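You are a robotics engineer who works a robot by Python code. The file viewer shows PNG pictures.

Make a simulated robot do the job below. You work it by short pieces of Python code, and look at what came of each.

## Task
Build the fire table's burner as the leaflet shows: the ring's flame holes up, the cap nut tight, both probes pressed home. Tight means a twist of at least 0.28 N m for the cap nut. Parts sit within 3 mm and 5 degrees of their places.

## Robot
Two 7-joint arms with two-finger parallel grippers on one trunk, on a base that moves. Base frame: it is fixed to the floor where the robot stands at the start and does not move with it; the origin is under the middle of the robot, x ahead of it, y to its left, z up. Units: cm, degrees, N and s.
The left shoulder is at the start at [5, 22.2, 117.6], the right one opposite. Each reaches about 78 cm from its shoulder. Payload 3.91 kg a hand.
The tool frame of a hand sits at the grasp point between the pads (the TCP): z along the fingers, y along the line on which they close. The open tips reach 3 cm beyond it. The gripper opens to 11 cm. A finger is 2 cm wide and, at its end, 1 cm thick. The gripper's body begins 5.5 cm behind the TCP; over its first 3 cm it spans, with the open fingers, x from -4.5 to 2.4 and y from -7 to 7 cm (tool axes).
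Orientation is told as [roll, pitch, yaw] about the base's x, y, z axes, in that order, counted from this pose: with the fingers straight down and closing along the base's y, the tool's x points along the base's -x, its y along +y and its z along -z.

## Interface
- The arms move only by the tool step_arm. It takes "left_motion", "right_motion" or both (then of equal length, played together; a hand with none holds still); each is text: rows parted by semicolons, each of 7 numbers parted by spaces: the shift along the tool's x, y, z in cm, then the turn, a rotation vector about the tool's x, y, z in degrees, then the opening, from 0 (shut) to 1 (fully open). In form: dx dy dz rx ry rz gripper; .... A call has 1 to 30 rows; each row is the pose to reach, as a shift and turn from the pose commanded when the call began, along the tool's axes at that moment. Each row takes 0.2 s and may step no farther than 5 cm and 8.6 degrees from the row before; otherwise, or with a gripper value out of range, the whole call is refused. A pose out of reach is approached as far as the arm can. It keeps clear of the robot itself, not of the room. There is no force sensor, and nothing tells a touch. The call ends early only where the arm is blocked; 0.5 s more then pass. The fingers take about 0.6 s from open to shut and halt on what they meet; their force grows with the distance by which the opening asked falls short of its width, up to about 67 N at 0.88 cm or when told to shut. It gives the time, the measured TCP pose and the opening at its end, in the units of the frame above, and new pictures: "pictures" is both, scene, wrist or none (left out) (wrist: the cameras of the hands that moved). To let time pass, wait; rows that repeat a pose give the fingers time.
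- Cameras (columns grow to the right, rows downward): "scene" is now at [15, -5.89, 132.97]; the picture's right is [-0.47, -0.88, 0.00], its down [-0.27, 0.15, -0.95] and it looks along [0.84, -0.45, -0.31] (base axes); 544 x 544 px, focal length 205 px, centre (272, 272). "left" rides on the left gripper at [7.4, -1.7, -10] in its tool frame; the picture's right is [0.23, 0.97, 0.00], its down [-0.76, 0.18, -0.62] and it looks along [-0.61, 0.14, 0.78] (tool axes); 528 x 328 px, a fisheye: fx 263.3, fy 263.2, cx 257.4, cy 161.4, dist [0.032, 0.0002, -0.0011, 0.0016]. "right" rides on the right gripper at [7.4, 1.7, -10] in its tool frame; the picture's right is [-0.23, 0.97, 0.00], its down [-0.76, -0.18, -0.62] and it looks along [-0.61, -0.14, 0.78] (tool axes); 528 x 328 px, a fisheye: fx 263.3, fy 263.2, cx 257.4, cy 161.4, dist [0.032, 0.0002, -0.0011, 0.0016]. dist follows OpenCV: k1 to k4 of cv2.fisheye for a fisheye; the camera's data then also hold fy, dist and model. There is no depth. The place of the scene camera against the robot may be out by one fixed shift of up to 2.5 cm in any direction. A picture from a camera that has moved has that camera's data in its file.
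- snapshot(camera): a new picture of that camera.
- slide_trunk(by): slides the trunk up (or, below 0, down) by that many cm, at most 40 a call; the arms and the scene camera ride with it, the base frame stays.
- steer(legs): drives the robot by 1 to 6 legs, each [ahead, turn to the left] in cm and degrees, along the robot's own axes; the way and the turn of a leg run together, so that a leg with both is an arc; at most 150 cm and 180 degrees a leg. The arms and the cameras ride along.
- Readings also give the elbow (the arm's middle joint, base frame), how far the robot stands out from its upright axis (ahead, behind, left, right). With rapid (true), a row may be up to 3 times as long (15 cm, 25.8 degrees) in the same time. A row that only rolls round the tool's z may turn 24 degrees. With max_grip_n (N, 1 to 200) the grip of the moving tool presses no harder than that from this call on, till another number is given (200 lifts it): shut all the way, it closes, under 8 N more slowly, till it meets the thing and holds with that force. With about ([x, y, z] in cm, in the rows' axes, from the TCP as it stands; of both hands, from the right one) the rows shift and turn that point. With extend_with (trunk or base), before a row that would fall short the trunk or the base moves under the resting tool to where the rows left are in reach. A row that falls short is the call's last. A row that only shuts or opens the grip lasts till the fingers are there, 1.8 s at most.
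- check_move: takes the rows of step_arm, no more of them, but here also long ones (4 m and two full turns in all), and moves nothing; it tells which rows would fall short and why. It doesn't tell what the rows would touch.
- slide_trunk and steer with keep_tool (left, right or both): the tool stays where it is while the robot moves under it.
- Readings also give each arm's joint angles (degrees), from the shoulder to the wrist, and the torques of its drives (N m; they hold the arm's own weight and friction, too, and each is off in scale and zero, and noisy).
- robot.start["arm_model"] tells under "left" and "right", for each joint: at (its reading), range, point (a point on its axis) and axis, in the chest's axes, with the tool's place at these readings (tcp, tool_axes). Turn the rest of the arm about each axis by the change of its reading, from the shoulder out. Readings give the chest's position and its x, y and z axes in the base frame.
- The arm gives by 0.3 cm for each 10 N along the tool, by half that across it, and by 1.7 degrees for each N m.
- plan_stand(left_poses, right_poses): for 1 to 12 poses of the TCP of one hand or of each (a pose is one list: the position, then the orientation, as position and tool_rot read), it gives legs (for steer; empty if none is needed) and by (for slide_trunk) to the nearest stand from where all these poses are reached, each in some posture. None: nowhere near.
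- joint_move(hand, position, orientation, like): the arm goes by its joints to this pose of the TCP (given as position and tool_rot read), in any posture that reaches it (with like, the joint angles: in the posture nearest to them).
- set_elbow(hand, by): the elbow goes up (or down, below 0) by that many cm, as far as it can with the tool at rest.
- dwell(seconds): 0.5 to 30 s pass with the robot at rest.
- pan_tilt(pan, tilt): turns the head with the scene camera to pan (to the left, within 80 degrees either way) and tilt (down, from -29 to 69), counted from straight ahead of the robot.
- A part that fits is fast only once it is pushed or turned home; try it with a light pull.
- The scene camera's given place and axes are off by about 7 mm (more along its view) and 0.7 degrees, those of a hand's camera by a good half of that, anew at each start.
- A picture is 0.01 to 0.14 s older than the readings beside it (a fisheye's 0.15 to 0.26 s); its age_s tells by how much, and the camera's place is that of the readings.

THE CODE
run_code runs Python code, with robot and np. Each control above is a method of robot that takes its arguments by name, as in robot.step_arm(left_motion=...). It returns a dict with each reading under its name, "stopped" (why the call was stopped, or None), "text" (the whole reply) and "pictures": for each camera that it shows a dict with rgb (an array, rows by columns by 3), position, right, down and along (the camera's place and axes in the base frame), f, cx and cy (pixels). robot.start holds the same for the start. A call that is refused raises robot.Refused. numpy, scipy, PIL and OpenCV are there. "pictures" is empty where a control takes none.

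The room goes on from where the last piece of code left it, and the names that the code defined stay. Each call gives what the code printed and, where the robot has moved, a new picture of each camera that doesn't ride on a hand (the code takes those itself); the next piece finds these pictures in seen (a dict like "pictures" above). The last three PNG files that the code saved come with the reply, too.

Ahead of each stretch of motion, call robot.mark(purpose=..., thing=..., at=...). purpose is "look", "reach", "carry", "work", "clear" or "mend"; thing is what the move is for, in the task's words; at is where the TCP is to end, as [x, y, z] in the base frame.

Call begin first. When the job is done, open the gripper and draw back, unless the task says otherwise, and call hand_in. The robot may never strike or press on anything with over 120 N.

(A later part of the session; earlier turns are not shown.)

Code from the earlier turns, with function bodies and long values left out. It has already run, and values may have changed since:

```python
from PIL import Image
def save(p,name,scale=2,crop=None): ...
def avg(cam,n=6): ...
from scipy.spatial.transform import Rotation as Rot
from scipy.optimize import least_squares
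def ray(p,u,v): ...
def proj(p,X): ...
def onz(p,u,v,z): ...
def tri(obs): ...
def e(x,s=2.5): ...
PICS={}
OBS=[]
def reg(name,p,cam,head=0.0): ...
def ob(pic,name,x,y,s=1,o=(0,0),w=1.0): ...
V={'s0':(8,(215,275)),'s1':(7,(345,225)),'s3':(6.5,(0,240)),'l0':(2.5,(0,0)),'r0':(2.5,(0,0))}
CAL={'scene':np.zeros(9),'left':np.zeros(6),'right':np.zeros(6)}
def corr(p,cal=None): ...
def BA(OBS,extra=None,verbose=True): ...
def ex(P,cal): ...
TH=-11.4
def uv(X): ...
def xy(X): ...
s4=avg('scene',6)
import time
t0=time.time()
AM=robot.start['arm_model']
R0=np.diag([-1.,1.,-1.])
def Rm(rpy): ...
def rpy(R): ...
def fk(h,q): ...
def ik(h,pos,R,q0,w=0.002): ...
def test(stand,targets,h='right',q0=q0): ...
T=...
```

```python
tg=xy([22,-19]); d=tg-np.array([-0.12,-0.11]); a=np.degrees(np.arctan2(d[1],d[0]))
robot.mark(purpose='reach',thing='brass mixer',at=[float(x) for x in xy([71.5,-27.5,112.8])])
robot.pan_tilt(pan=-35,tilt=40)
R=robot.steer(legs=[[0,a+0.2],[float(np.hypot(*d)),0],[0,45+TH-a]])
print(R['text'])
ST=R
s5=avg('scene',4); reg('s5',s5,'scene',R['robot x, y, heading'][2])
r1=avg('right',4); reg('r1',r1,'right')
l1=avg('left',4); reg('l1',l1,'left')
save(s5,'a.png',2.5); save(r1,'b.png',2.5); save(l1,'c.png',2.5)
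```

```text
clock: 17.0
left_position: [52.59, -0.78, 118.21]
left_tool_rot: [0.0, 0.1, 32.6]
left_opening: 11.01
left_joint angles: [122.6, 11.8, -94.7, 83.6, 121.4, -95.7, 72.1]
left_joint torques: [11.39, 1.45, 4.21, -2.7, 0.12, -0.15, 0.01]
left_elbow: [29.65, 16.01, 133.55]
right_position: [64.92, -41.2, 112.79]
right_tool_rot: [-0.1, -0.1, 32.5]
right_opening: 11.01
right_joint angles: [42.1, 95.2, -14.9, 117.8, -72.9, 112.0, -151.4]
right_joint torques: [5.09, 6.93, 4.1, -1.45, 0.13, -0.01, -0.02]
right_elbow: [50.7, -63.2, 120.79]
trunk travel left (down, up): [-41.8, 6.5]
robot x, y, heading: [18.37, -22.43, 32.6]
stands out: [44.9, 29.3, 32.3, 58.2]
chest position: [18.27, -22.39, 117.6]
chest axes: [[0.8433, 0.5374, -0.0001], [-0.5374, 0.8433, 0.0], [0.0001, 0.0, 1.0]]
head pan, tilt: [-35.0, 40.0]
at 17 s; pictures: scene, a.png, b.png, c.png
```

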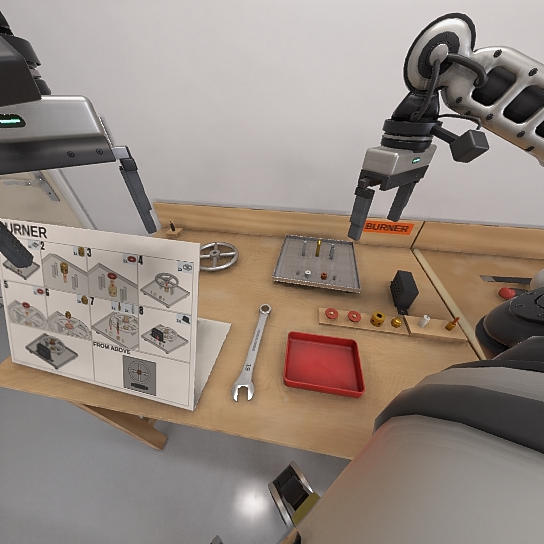

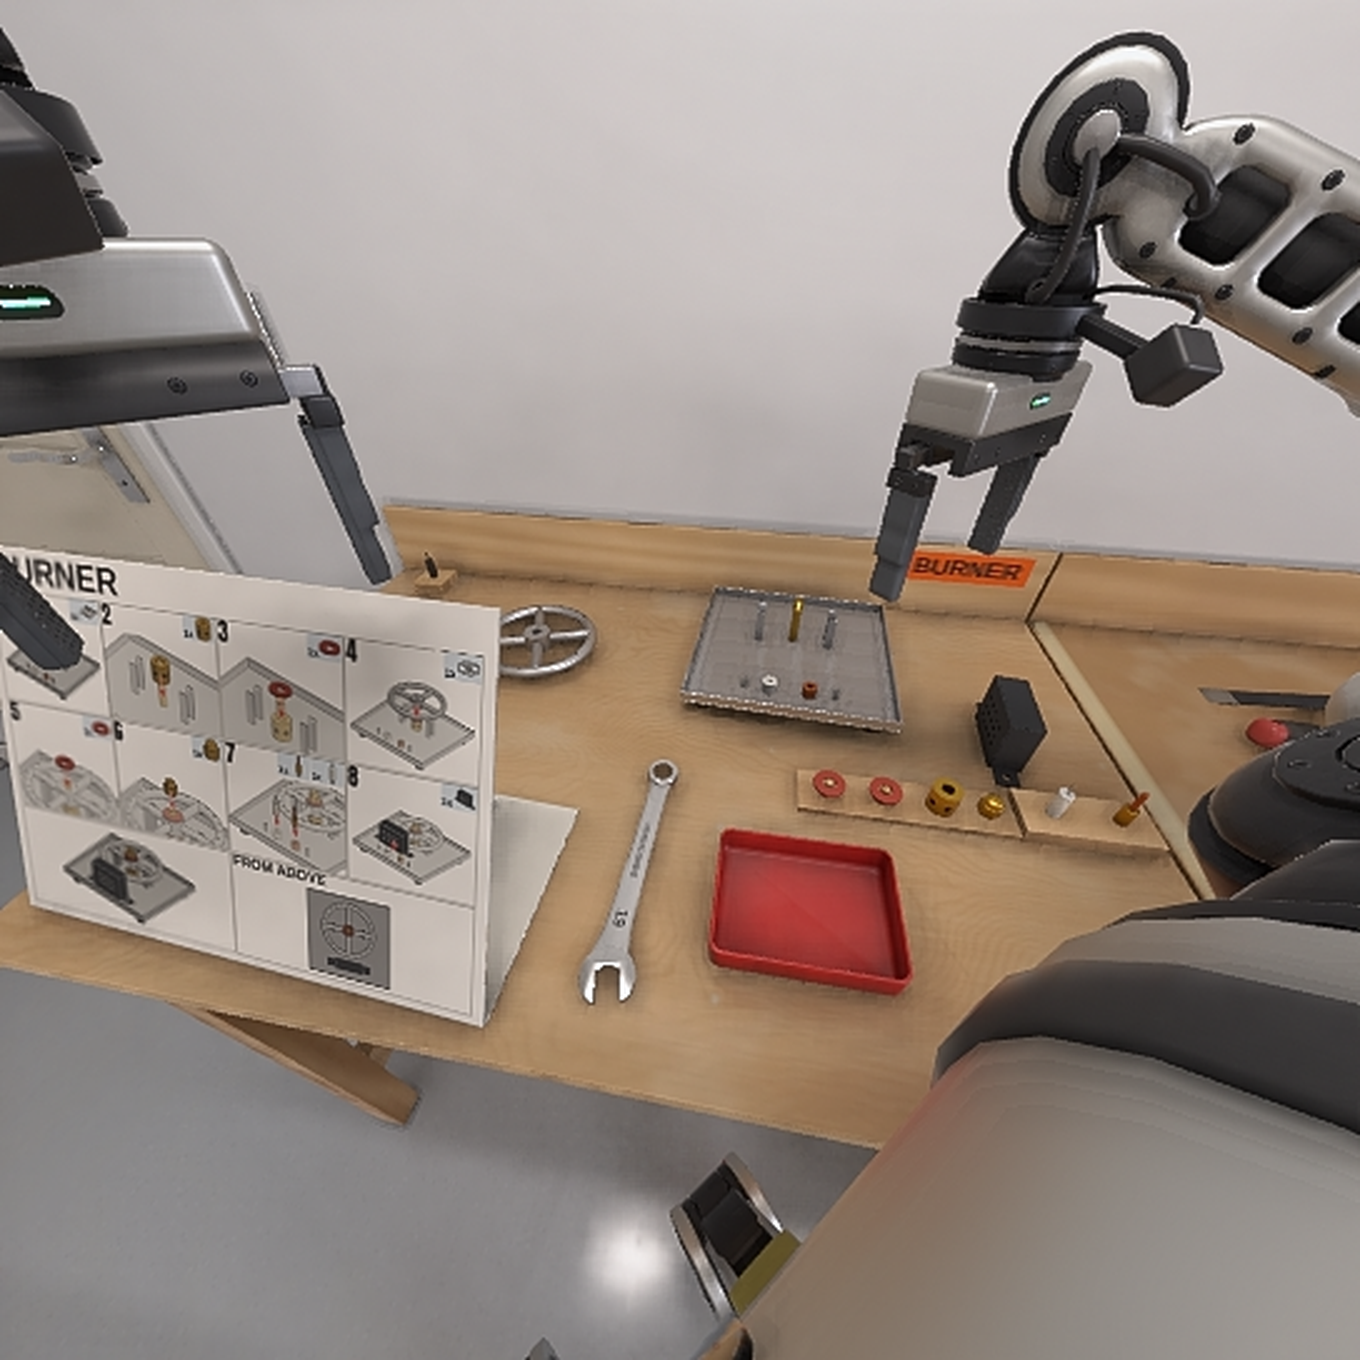

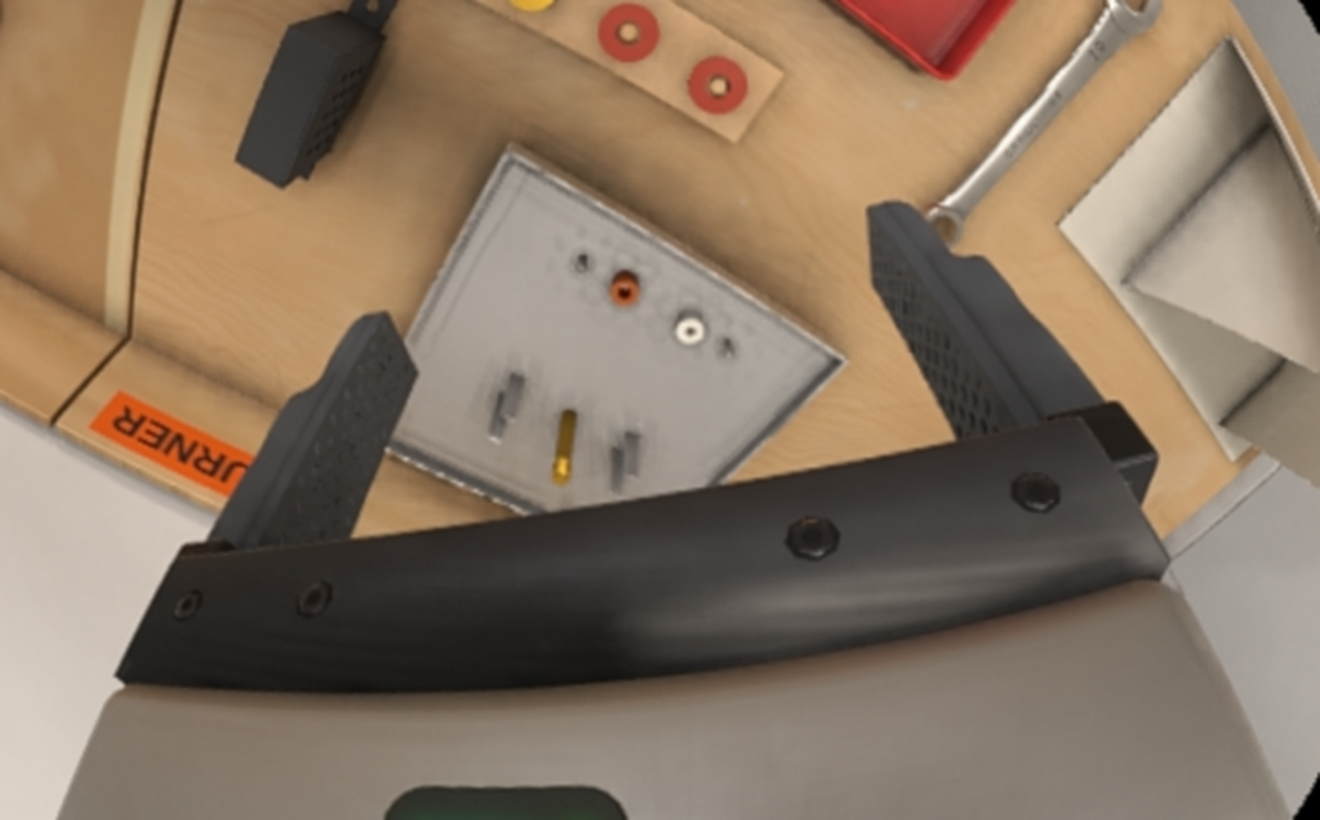

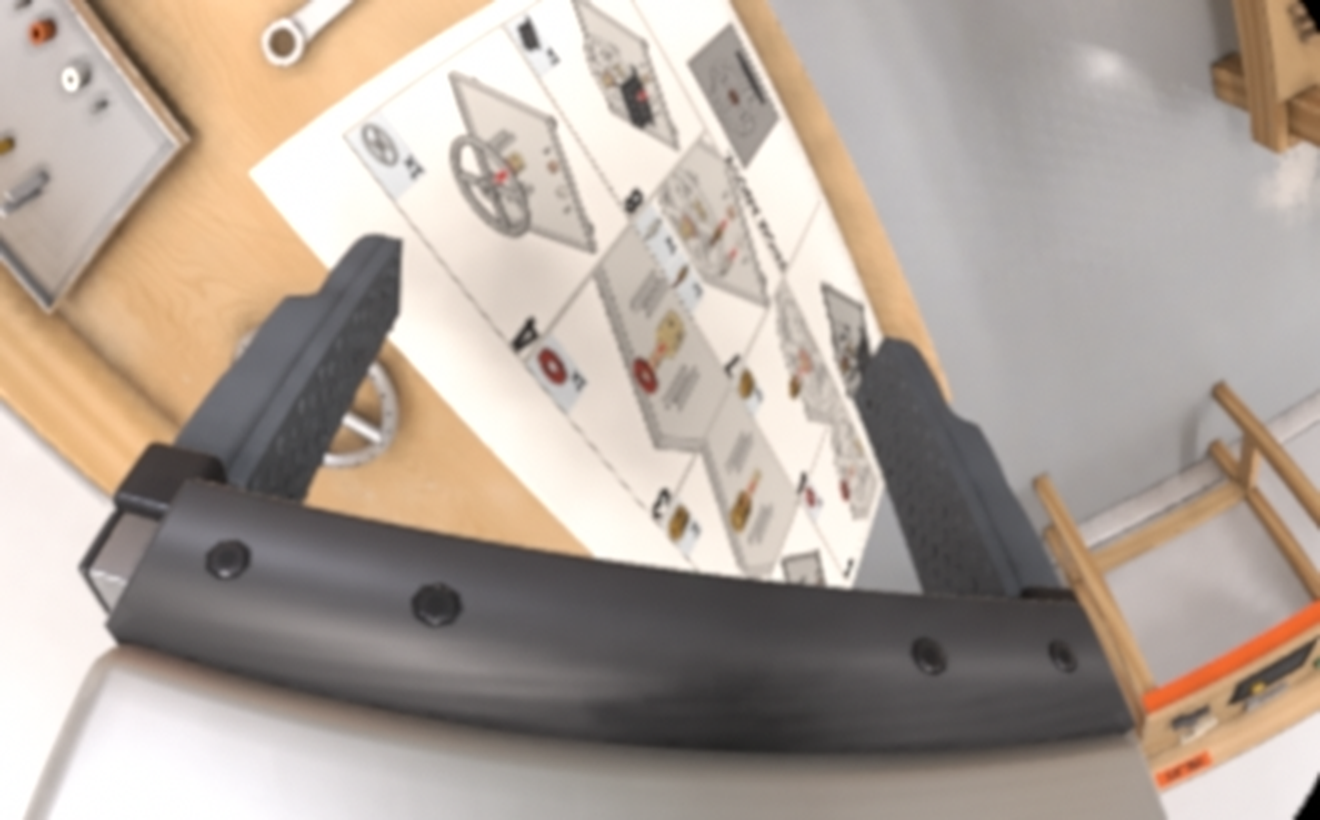

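```python
s5=avg('scene',8); reg('s5',s5,'scene',32.6)
r1=avg('right',8); reg('r1',r1,'right')
l1=avg('left',8); reg('l1',l1,'left')
a=Image.fromarray(s5['rgb']).crop((155,212,255,282)).resize((1000,700),Image.BICUBIC)
b=Image.fromarray(l1['rgb']).crop((85,120,185,195)).resize((1000,750),Image.BICUBIC)
im=Image.new('RGB',(1000,1450)); im.paste(a,(0,0)); im.paste(b,(0,700)); im.save('a.png')
save(s5,'b.png',7,(255,215,475,410))
save(r1,'c.png',6,(150,0,390,215))
```

```text
at 17 s; pictures: a.png, b.png, c.png
```

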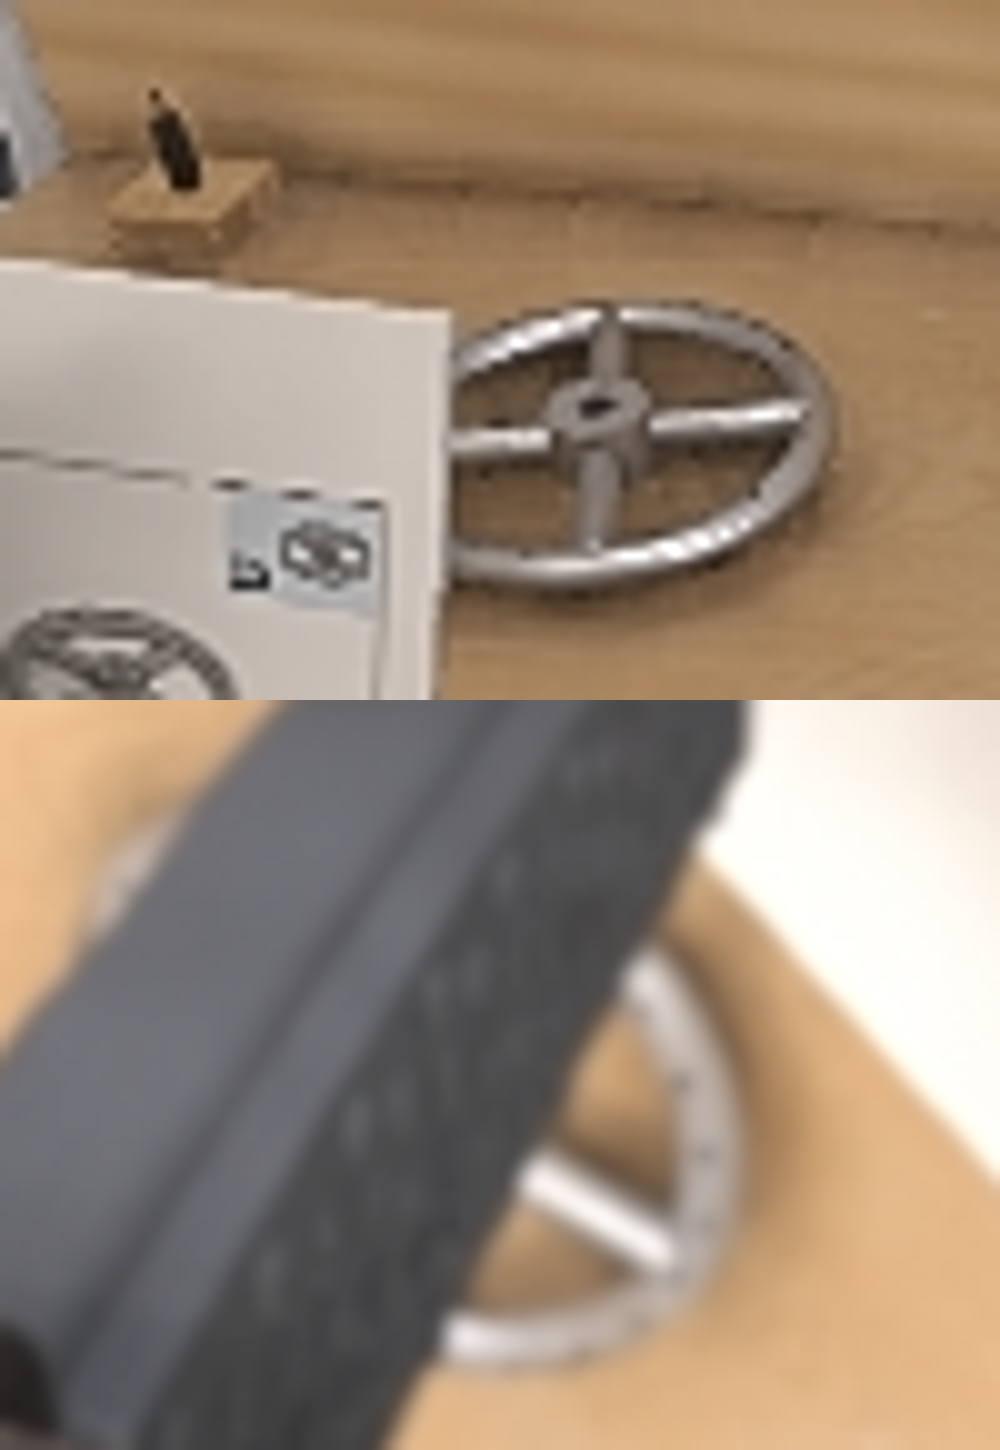

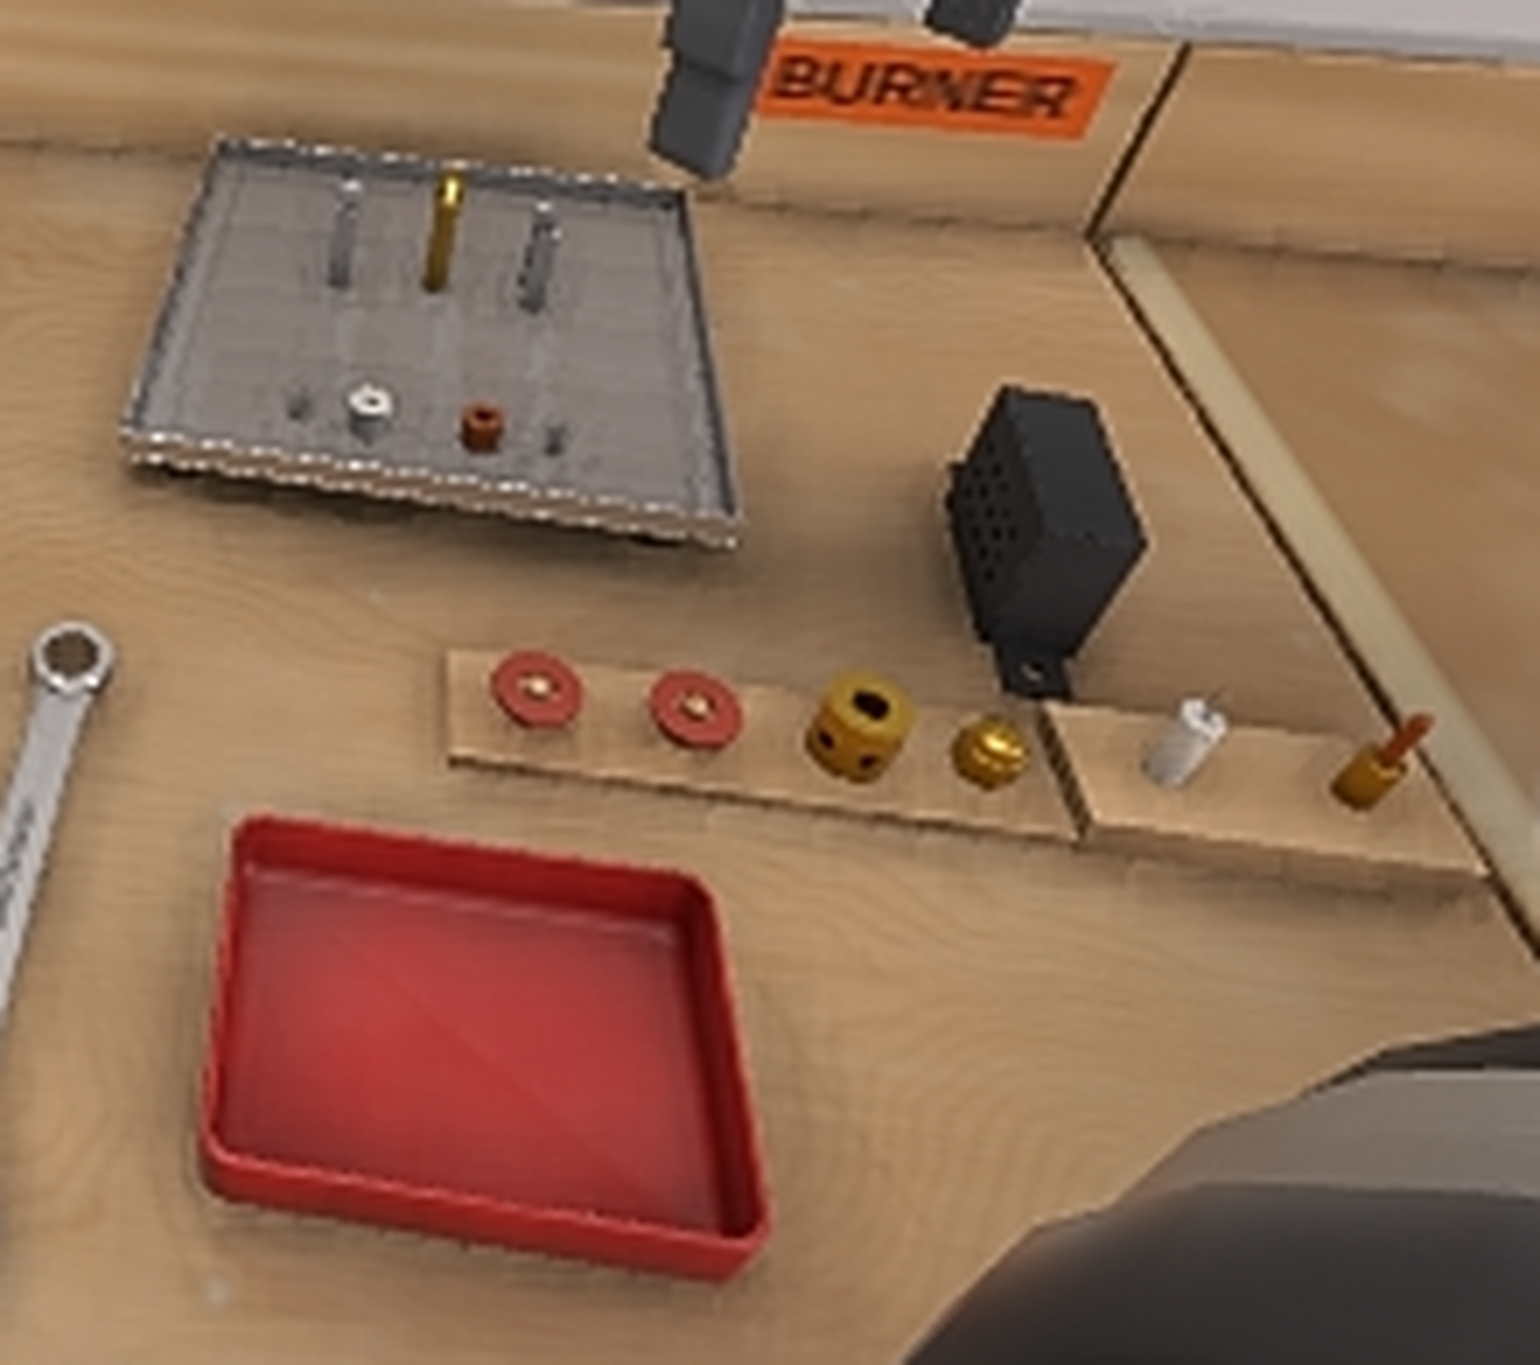

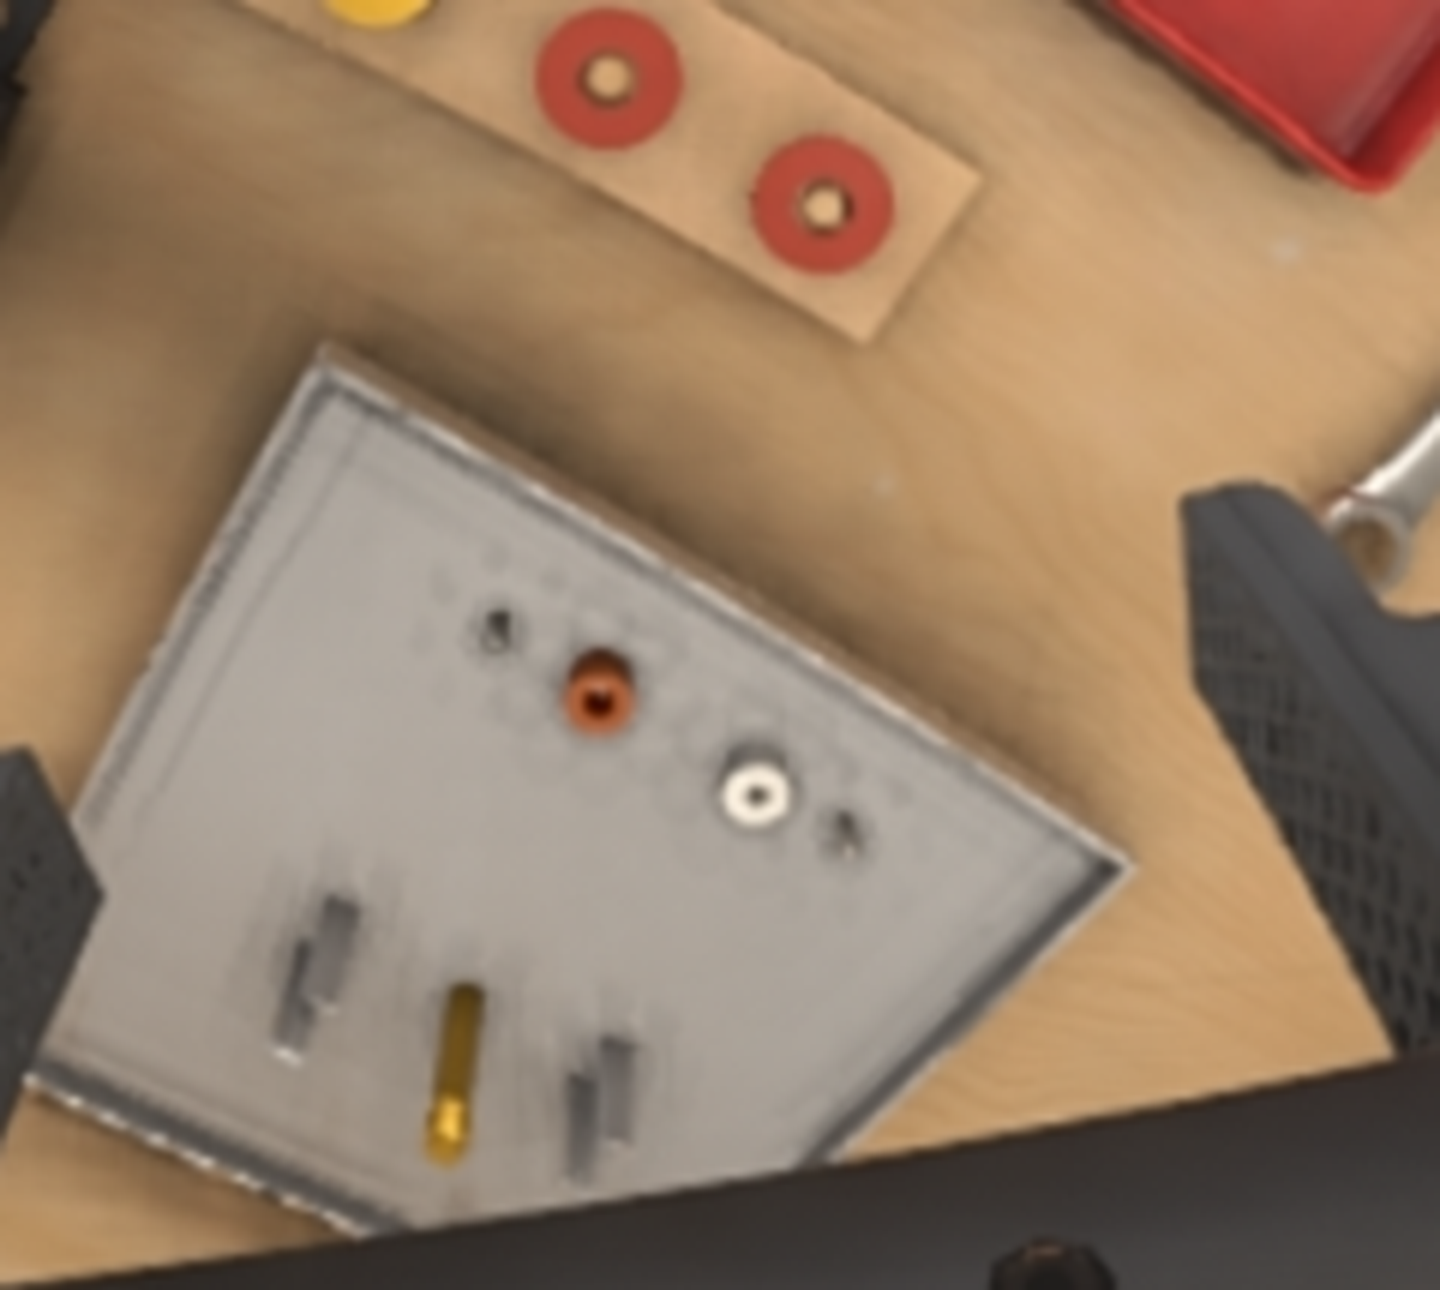

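```python
for k in PICS: PICS[k]['stand']=0 if k in ('s0','s1','s2','s3','s4','l0','r0') else 1
CUR=1
def reg(name,p,cam,head=0.0):
    q=dict(p); q['cam']=cam; q['head']=head; q['stand']=CUR; PICS[name]=q
V.update(s4=(7.5,(270,20)),s5=(7,(255,215)),r1=(6,(150,0)),l1=(2.5,(0,0)))
def add(pic,d,view=None,w=1.0):
    for n,(x,y) in d.items():
        OBS[:]=[o for o in OBS if not(o[0]==pic and o[1]==n)]
        ob(pic,n,x,y,*(view or V[pic]),w=w)
add('s4',dict(wring=(103,738),w1=(567,680),w2=(716,677),mixer=(882,633),wsock=(349,423),bsock=(473,420),studb=(379,305),studt=(414,82),tbj=(1072,180),bc1=(487,768),wpt=(1205,540),bpt=(1378,532),nutt=(997,650),hA=(1016,285),hB=(1106,289),hC=(1151,411),hD=(1059,415),pFR=(748,487),pFL=(90,491),pBL=(79,145),pBR=(646,145),pinL=(274,418),pinR=(550,415)))
add('s5',dict(wring=(72,652),w1=(538,685),w2=(697,706),mixer=(871,703),wsock=(370,401),bsock=(484,415),studb=(436,285),studt=(451,179),tbj=(1090,237),bc1=(450,758),wpt=(1223,698),bpt=(1423,720),nutt=(1000,733),hA=(1003,386),hB=(1097,400),hC=(1148,541),hD=(1045,544),pFR=(741,516),pFL=(122,432),pBL=(221,141),pBR=(691,189),speck=(216,1290),lab2=(1084,142),speck2=(375,595),bc2=(448,649),hhole=(1033,673)))
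add('r1',dict(w1=(824,206),w2=(608,77),wsock=(756,794),bsock=(598,701),studb=(466,1000),studt=(446,1148),bc1=(983,179),bc2=(866,344),speck2=(884,484),pFR=(321,368),pFL=(1134,868),pBR=(25,1080),pinL=(846,843),pinR=(498,640)))
add('r1',dict(tbj=(130,338),lab1=(119,392),hhole=(371,6),hB=(235,159),hA=(283,187)),(2.5,(0,0)))
OBS[:]=[o for o in OBS if not(o[0]=='r1' and o[1]=='lab1')]
add('r1',dict(lab2=(119,392)),(2.5,(0,0)))
add('l1',dict(wring=(283,42),wsock=(69,79),bsock=(37,32),pFL=(188,143),pBL=(50,311),leaft=(249,173)))
add('s5',dict(leaft=(499,609),leafc=(482,1025),wjaw=(607,965)),(2.5,(0,0)))
CAL['st0']=np.zeros(3)
def corr(p,cal=None):
    cal=cal or CAL; c=cal[p['cam']]; q=dict(p)
    R=np.stack([p['right'],p['down'],p['along']],1)
    U,_,Vt=np.linalg.svd(R); R=U@Vt
    pos=np.array(p['position'])+R@c[:3]
    if p['cam']=='scene': pos=pos+Rot.from_euler('z',p['head'],degrees=True).apply(c[6:9])
    R2=R@Rot.from_rotvec(c[3:6],degrees=True).as_matrix()
    k='st%d'%p['stand']
    if k in cal:
        s=cal[k]; Rz=Rot.from_euler('z',s[2],degrees=True).as_matrix(); c0=np.array([20,-20,0])
        pos=Rz@(pos-c0)+c0+[s[0],s[1],0]; R2=Rz@R2
    q['position']=pos; q['right'],q['down'],q['along']=R2.T
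    return q
SIG={'scene':np.r_[[.5,.5,.9],[.5]*3,[1.3]*3],'left':np.r_[.3,.3,.45,.3,.3,.3],'right':np.r_[.3,.3,.45,.3,.3,.3]}
def BA(OBS,extra=None,verbose=True):
    from collections import Counter
    cnt=Counter(o[1] for o in OBS); OBS=[o for o in OBS if cnt[o[1]]>1]
    names=sorted({o[1] for o in OBS}); ix={n:i for i,n in enumerate(names)}
    X0=np.array([tri([(corr(PICS[o[0]]),o[2],o[3]) for o in OBS if o[1]==n])[0] for n in names])
    keys=list(CAL); sz=np.cumsum([0]+[len(CAL[k]) for k in keys]); N=sz[-1]
    def unpack(x): return {k:x[sz[i]:sz[i+1]] for i,k in enumerate(keys)},x[N:].reshape(-1,3)
    sig=np.concatenate([SIG.get(k,np.array([.5,.5,.5])) for k in keys])
    grp={}
    for i,o in enumerate(OBS): grp.setdefault(o[0],[]).append(i)
    I=np.array([ix[o[1]] for o in OBS]); UV=np.array([o[2:4] for o in OBS]); W=np.array([o[4] for o in OBS])[:,None]
    def f(x):
        cal,X=unpack(x); r=np.zeros((len(OBS),2))
        for k,g in grp.items(): r[g]=proj(corr(PICS[k],cal),X[I[g]])-UV[g]
        r=np.r_[(r*W/0.5).ravel(),x[:N]/sig]
        if extra: r=np.r_[r,extra({n:X[ix[n]] for n in names},cal)]
        return r
    s=least_squares(f,np.r_[np.concatenate([CAL[k] for k in keys]),X0.ravel()],loss='soft_l1',max_nfev=25)
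    cal,X=unpack(s.x)
    if verbose:
        for i,o in enumerate(OBS):
            r=s.fun[2*i:2*i+2]*0.5/o[4]
            if np.hypot(*r)>1.0: print('res',o[:2],r)
        print('rms',np.sqrt(np.mean(s.fun[:2*len(OBS)]**2))*0.5)
    return cal,{n:X[ix[n]] for n in names}
cal,P=BA(OBS,ex); CAL.update(cal)
print(cal)
for n in P: print(n,uv(P[n]))
print('ring hub',uv(onz(corr(PICS['s5']),155+e(597,10),212+e(407,10),87.3)))
```

```text
res ('l0', 'w1') [1.318 0.622]
res ('l0', 'w2') [0.997 0.409]
res ('l0', 'speck') [ 1.428 -0.027]
res ('l0', 'bc1') [0.946 0.506]
res ('s3', 'tfj') [ 0.673 -0.821]
res ('r0', 'tfj') [2.715 1.87 ]
res ('s0', 'tfj') [1.178 0.573]
res ('s4', 'pBR') [-1.687 -2.048]
res ('s5', 'pBR') [-3.445 -0.004]
res ('r1', 'pBR') [-0.495 -4.74 ]
res ('l1', 'wring') [-1.702 -0.233]
res ('l1', 'bsock') [-0.809 -0.647]
res ('l1', 'pFL') [-4.157  0.144]
res ('s5', 'leaft') [-0.809 -0.983]
rms 0.6235197947905079
{'scene': array([ 0.19 ,  0.134, -0.395, -0.332,  0.119, -0.076, -1.066,  0.437, -0.259]), 'left': array([ 0.001, -0.164, -0.136, -0.204,  0.125,  0.127]), 'right': array([-0.001,  0.325,  0.278,  0.016, -0.167,  0.41 ]), 'st0': array([-0.227, -0.248, -0.148])}
bc1 [ 67.021 -21.364  85.496]
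bc2 [ 72.014 -21.38   85.565]
bpt [ 69.301 -51.502  90.803]
bsock [ 82.647 -22.657  88.379]
hA [ 84.354 -43.022  91.155]
hB [ 83.983 -46.367  91.14 ]
hC [ 76.159 -45.555  91.095]
hD [ 74.675 -41.293  91.79 ]
hhole [ 74.764 -43.643  84.967]
lab1 [107.183 -36.681  94.832]
lab2 [107.425 -53.87   90.416]
leafc [44.488  1.52  85.177]
leafl [46.668 43.259 85.903]
leaft [ 59.878   0.922 111.191]
mixer [ 69.601 -35.496  88.126]
nutt [ 69.53  -40.049  87.398]
pBL [105.055  -8.973  87.835]
pBR [100.562 -32.272  89.553]
pFL [79.595 -7.402 88.055]
pFR [ 78.123 -32.418  88.31 ]
pinL [ 82.916 -14.977  88.532]
pinR [ 82.186 -25.662  88.667]
speck [ 48.917 -14.863  84.957]
speck2 [ 75.021 -18.685  84.799]
studb [ 93.824 -20.914  87.172]
studt [ 93.769 -20.882  93.447]
tbj [107.207 -56.492  84.935]
tfj [ 42.132 -55.724  84.934]
tfl [42.549 46.1   85.032]
w1 [ 69.531 -24.342  86.937]
w2 [ 69.467 -29.926  86.926]
wjaw [49.737 -6.515 85.377]
wpt [ 69.359 -45.546  90.697]
wring [69.462 -7.209 85.685]
wsock [ 82.949 -17.823  88.35 ]
ring hub [89.742 14.311 87.3  ]
at 17 s; pictures: none, as the robot has not moved
```

```python
OBS[:]=[o for o in OBS if (o[0],o[1]) not in [('r1','pBR'),('l1','pFL'),('r0','tfj')] and o[1] not in ('hC','hD')]
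from scipy.spatial.transform import Slerp
def RT(yaw=0,pitch=0,roll=0): return Rot.from_euler('z',TH,degrees=True).as_matrix()@Rm([roll,pitch,yaw])
CMD={h:[np.array(ST[h+'_position']),Rm(ST[h+'_tool_rot']),1.0] for h in ('left','right')}
def meas(h='right'): return uv(ST[h+'_position']), np.array(rpy(Rot.from_euler('z',-TH,degrees=True).as_matrix()@Rm(ST[h+'_tool_rot'])))
def show(h='right'):
    p,r=meas(h)
    print('t',ST['clock'],'uvz',p,'rpy',r,'cmd',uv(CMD[h][0]),'open',ST[h+'_opening'],'stopped',ST['stopped'])
    print('  q',ST[h+'_joint angles'],'tau',ST[h+'_joint torques'],'elbow',uv(ST[h+'_elbow']).round(1),'chest',ST['chest position'])
def path(h,wps,v=3.5,w=7.5,ease=True,smooth=0):
    # wps: (uvz, R, opening cm); dense polyline, optional corner rounding, eased timing
    p0,Ra,g0=CMD[h]; pts=[p0];Rs=[Ra];gs=[g0]
    for p,R,g in wps:
        pts.append(xy(p) if p is not None else pts[-1]); Rs.append(R if R is not None else Rs[-1]); gs.append(g/11. if g is not None else gs[-1])
    L=[0]
    for i in range(1,len(pts)):
        L.append(L[-1]+max(np.linalg.norm(pts[i]-pts[i-1])/v,np.degrees(Rot.from_matrix(Rs[i]@Rs[i-1].T).magnitude())/w,1e-3))
    L=np.array(L); sl=Slerp(L,Rot.from_matrix(np.array(Rs))); pts=np.array(pts)
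    n=max(1,int(np.ceil(L[-1]+(1.5 if ease and L[-1]>1.5 else 0))))
    wt=np.ones(n)
    if ease and n>=4: wt[0]=.5; wt[-1]=.35; wt[-2]=.7
    s=np.cumsum(wt)/wt.sum()*L[-1]; s[-1]=L[-1]
    out=[]
    for t in s:
        k=min(smooth,t,L[-1]-t); tt=np.linspace(t-k,t+k,9)
        out.append((np.array([np.interp(tt,L,pts[:,j]).mean() for j in range(3)]),sl(min(t,L[-1])).as_matrix(),float(np.interp(t,L,gs))))
    return out
def rows(h,seq):
    p0,Ra,_=CMD[h]
    return '; '.join(' '.join('%.4f'%x for x in [*(Ra.T@(p-p0)),*Rot.from_matrix(Ra.T@R).as_rotvec(degrees=True),min(1,max(0,g))]) for p,R,g in seq)
def play(h,seq,**kw):
    global ST
    for i in range(0,len(seq),30):
        part=seq[i:i+30]
        ST=robot.step_arm(**{h+'_motion':rows(h,part)},pictures='none',**kw)
        CMD[h]=[part[-1][0].copy(),part[-1][1].copy(),part[-1][2]]
        if ST['stopped']:
            print('STOPPED',ST['stopped']); print(ST['text']); return False
    return True
def go(wps,h='right',v=3.5,w=7.5,smooth=0,hold=0,**kw):
    seq=path(h,wps,v,w,smooth=smooth); seq+= [seq[-1]]*hold
    ok=play(h,seq,**kw); show(h); return ok
def chk(wps,h='right',**kw):
    print(robot.check_move(**{h+'_motion':rows(h,path(h,wps,**kw))})['text'])
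def mark(purpose,thing,p): robot.mark(purpose=purpose,thing=thing,at=[round(float(x),1) for x in xy(p)])
def shot(name,cam='right',n=4):
    robot.snapshot(camera=cam)
    p=avg(cam,n); reg(name,p,cam,ST['robot x, y, heading'][2]); PICS[name]['tcp']=(np.array(ST['right_position']),Rm(ST['right_tool_rot'])); return PICS[name]
wp=[([69.0,-35.5,99.5],RT(0),4.4)]
chk(wp)
mark('reach','brass mixer',[69.6,-35.5,89.3])
go(wp)
r2=shot('r2'); save(r2,'a.png',2.5); save(r2,'b.png',5,(130,0,410,200))
```

```text
every row is in reach
t 19.0 uvz [ 68.808 -35.52   99.34 ] rpy [-0.   0.4  0.1] cmd [ 69.  -35.5  99.5] open 4.39 stopped None
  q [46.0, 123.6, -61.0, 130.9, -78.1, 68.3, -125.1] tau [0.56, 6.1, 4.04, -1.55, 0.02, 0.1, -0.03] elbow [ 52.  -56.3 128.6] chest [18.26, -22.39, 117.6]
at 19 s; pictures: scene, a.png, b.png
```

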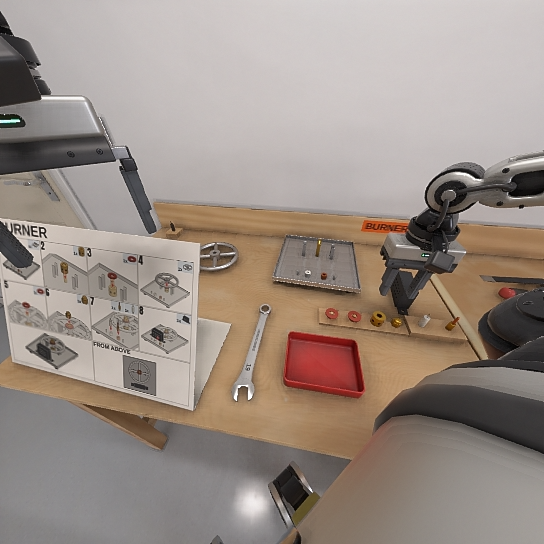

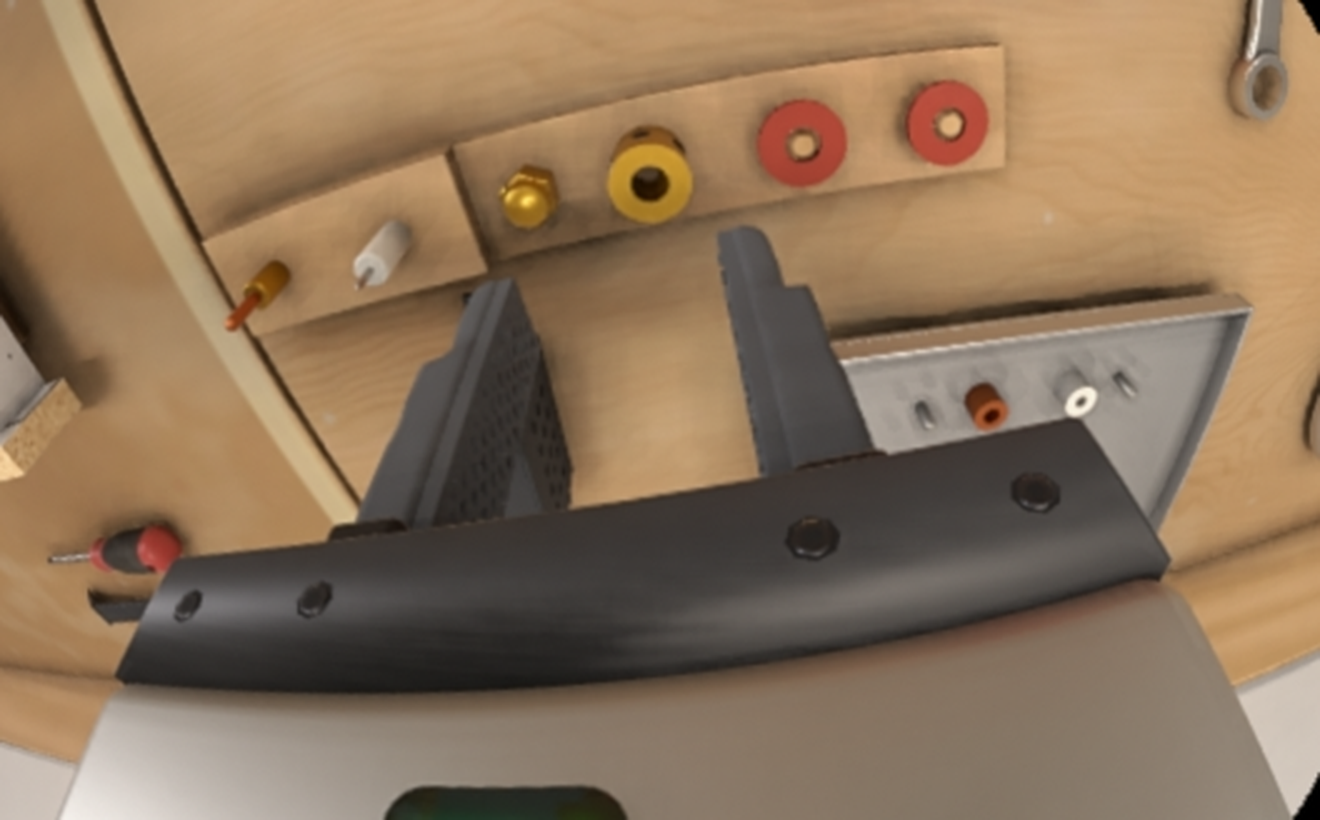

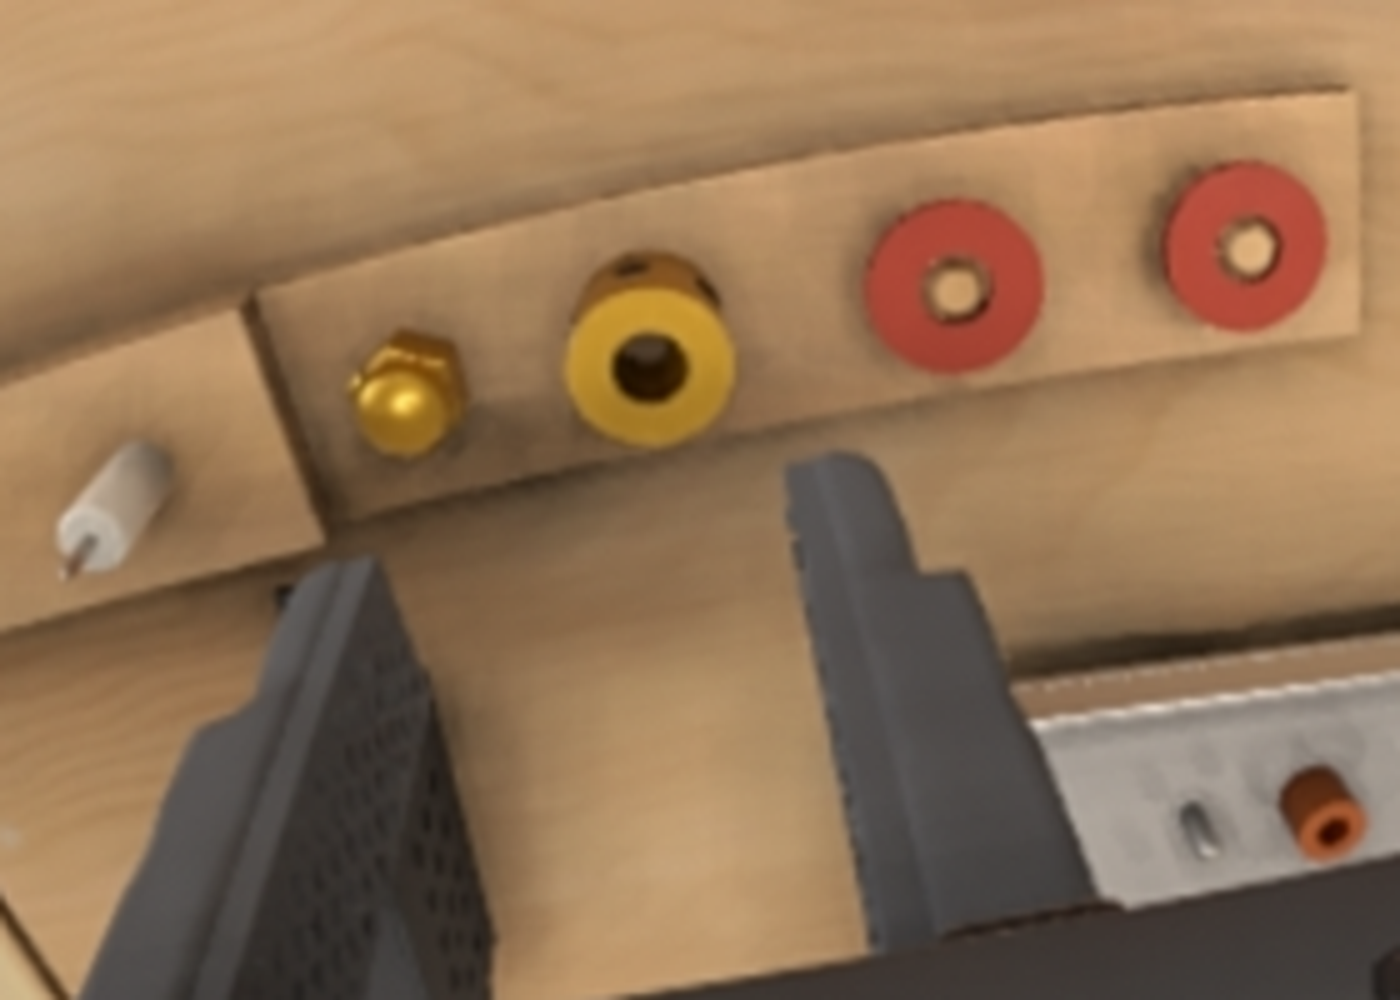

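```python
from scipy.ndimage import map_coordinates, gaussian_filter1d
def samp(p,UV):
    im=p['rgb'].astype(float)
    return np.stack([map_coordinates(im[...,c],[UV[...,1],UV[...,0]],order=3,mode='nearest') for c in range(3)],-1)
def circ(name,c,r,ang=(0,360),win=0.25,n=48,it=3,fixr=False,col=None):
    # horizontal circle, c in uvz; returns refined centre (uvz), radius, rms, pixel
    p=corr(PICS[name]); c=np.array(c,float); A=np.radians(np.linspace(*ang,n,endpoint=False)) if np.ndim(ang)==1 else np.concatenate([np.radians(np.linspace(*a,n//len(ang))) for a in ang])
    for k in range(it):
        t=np.linspace(-win,win,41); pts=[]
        for a in A:
            d=np.array([np.cos(a),np.sin(a),0]); X=c+(r+t)[:,None]*d
            prof=samp(p,proj(p,xy(X.T).T))
            g=np.gradient(gaussian_filter1d(prof,1.5,axis=0),axis=0)
            g=np.linalg.norm(g,axis=1) if col is None else np.maximum(g@np.array(col),0)
            i=np.argmax(g[2:-2])+2; ww=np.clip(g-0.6*g[i],0,None)*(abs(np.arange(41)-i)<9)
            if ww.sum()>0: pts.append(c+(r+(ww*t).sum()/ww.sum())*d)
        pts=np.array(pts)
        s=least_squares(lambda x:np.hypot(pts[:,0]-x[0],pts[:,1]-x[1])-(r if fixr else x[2]),[c[0],c[1],r],loss='soft_l1',f_scale=0.015)
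        c[:2]=s.x[:2]; r=r if fixr else s.x[2]
    return c,round(r,3),round(float(np.sqrt(np.mean(s.fun**2))),3),proj(p,xy(c))
def at(name,x,y,z,view=(1,(0,0))):
    s,o=view; return uv(onz(corr(PICS[name]),o[0]+e(x,s),o[1]+e(y,s),z))
def addpx(pic,n,px,w=2.0):
    OBS[:]=[o for o in OBS if not(o[0]==pic and o[1]==n)]; OBS.append((pic,n,px[0],px[1],w))
V['r2']=(5,(130,0))
for pic,n,x,y,z,r in [('r2','mixer',650,367,88.15,1.4),('r2','W2',955,286,86.8,1.6),('r2','W1',1245,245,86.8,1.6),('r1','W2',608,78,86.8,1.6),('r1','W1',823,205,86.8,1.6)]:
    o=circ(pic,at(pic,x,y,z,V[pic]),r,win=0.3); print(pic,n,o); addpx(pic,n,o[3])
print('hole',circ('r2',at('r2',650,367,88.15,V['r2']),0.6))
print('whole',circ('r2',at('r2',955,286,86.8,V['r2']),0.62,win=0.15))
add('r2',dict(w1=(1250,249),w2=(956,291),bc1=(1353,90),bc2=(1358,333),wpt=(63,577),bsock=(1333,831),pinR=(1208,850)))
add('r2',dict(wsock=(1080,401),pinL=(1133,394),pFL=(1251,308),speck2=(1047,217),wring=(1265,88),bpt=(230,325)),(2.5,(0,0)))
cal,P=BA(OBS,ex); CAL.update(cal)
print(cal)
for n in P: print(n,uv(P[n]))
def crop(p,box,s): return Image.fromarray(p['rgb']).crop(box).resize((int((box[2]-box[0])*s),int((box[3]-box[1])*s)),Image.BICUBIC)
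def tile(ims,name,cols=2):
    w=max(i.width for i in ims);h=max(i.height for i in ims); im=Image.new('RGB',(w*cols,h*((len(ims)+cols-1)//cols)))
    for k,i in enumerate(ims): im.paste(i,(w*(k%cols),h*(k//cols)))
    im.save(name)
tile([crop(r1,(125,115,185,175),11),crop(r1,(335,70,395,130),11),crop(r2,(170,100,230,160),11),crop(r2,(275,80,335,140),11)],'a.png')
```

```text
r2 mixer (array([ 69.12 , -35.395,  88.15 ]), np.float64(1.421), 0.018, array([259.522,  73.174]))
r2 W2 (array([ 69.219, -29.862,  86.8  ]), np.float64(1.636), 0.036, array([320.596,  57.199]))
r2 W1 (array([ 69.302, -24.254,  86.8  ]), np.float64(1.621), 0.04, array([379.284,  49.278]))
r1 W2 (array([ 69.526, -29.884,  86.8  ]), np.float64(1.606), 0.013, array([250.981,  12.714]))
r1 W1 (array([ 69.57 , -24.348,  86.8  ]), np.float64(1.622), 0.024, array([286.618,  33.769]))
hole (array([ 69.119, -35.395,  88.15 ]), np.float64(0.636), 0.007, array([259.514,  73.164]))
whole (array([ 69.247, -29.826,  86.8  ]), np.float64(0.431), 0.048, array([321.034,  57.422]))
res ('l0', 'w1') [1.232 0.846]
res ('l0', 'w2') [0.916 0.733]
res ('l0', 'speck') [1.31  0.049]
res ('l0', 'bc1') [0.91  0.813]
res ('l1', 'wring') [-1.586 -0.585]
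res ('l1', 'bsock') [-1.005 -0.504]
res ('s5', 'leaft') [-0.866 -0.841]
rms 0.353509297399586
{'scene': array([ 0.215,  0.132, -0.545, -0.327,  0.093, -0.072, -0.681,  0.476, -0.37 ]), 'left': array([ 0.044, -0.138, -0.068, -0.221,  0.145,  0.154]), 'right': array([ 0.521,  0.442,  0.267,  0.017, -0.238,  0.329]), 'st0': array([-0.104, -0.237, -0.189])}
W1 [ 69.355 -23.983  87.281]
W2 [ 69.338 -29.452  87.091]
bc1 [ 66.902 -21.022  85.88 ]
bc2 [ 71.812 -21.04   85.951]
bpt [ 69.033 -50.767  91.2  ]
bsock [ 82.271 -22.285  88.79 ]
hA [ 84.066 -42.495  91.483]
hB [ 83.706 -45.822  91.462]
hhole [ 74.549 -43.116  85.337]
lab1 [106.515 -36.153  95.193]
lab2 [107.121 -53.347  90.672]
leafc [44.544  1.641 85.578]
leafl [46.72 42.94 86.35]
leaft [ 59.729   1.028 111.353]
mixer [ 69.173 -34.907  88.651]
nutt [ 69.315 -39.505  87.806]
pBL [104.305  -8.756  88.321]
pBR [103.194 -33.776  88.239]
pFL [79.29  -7.278 88.536]
pFR [ 77.854 -31.969  88.693]
pinL [ 82.549 -14.64   89.053]
pinR [ 81.955 -25.321  88.908]
speck [ 48.911 -14.566  85.389]
speck2 [ 74.778 -18.359  85.17 ]
studb [ 93.391 -20.57   87.586]
studt [ 93.315 -20.535  93.826]
tbj [106.779 -55.881  85.31 ]
tfj [ 42.336 -54.745  85.381]
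tfl [42.656 45.764 85.475]
w1 [ 69.343 -23.969  87.334]
w2 [ 69.295 -29.49   87.329]
wjaw [49.743 -6.3   85.787]
wpt [ 69.261 -45.079  90.987]
wring [69.042 -6.981 86.304]
wsock [ 82.589 -17.497  88.752]
at 19 s; pictures: a.png
```

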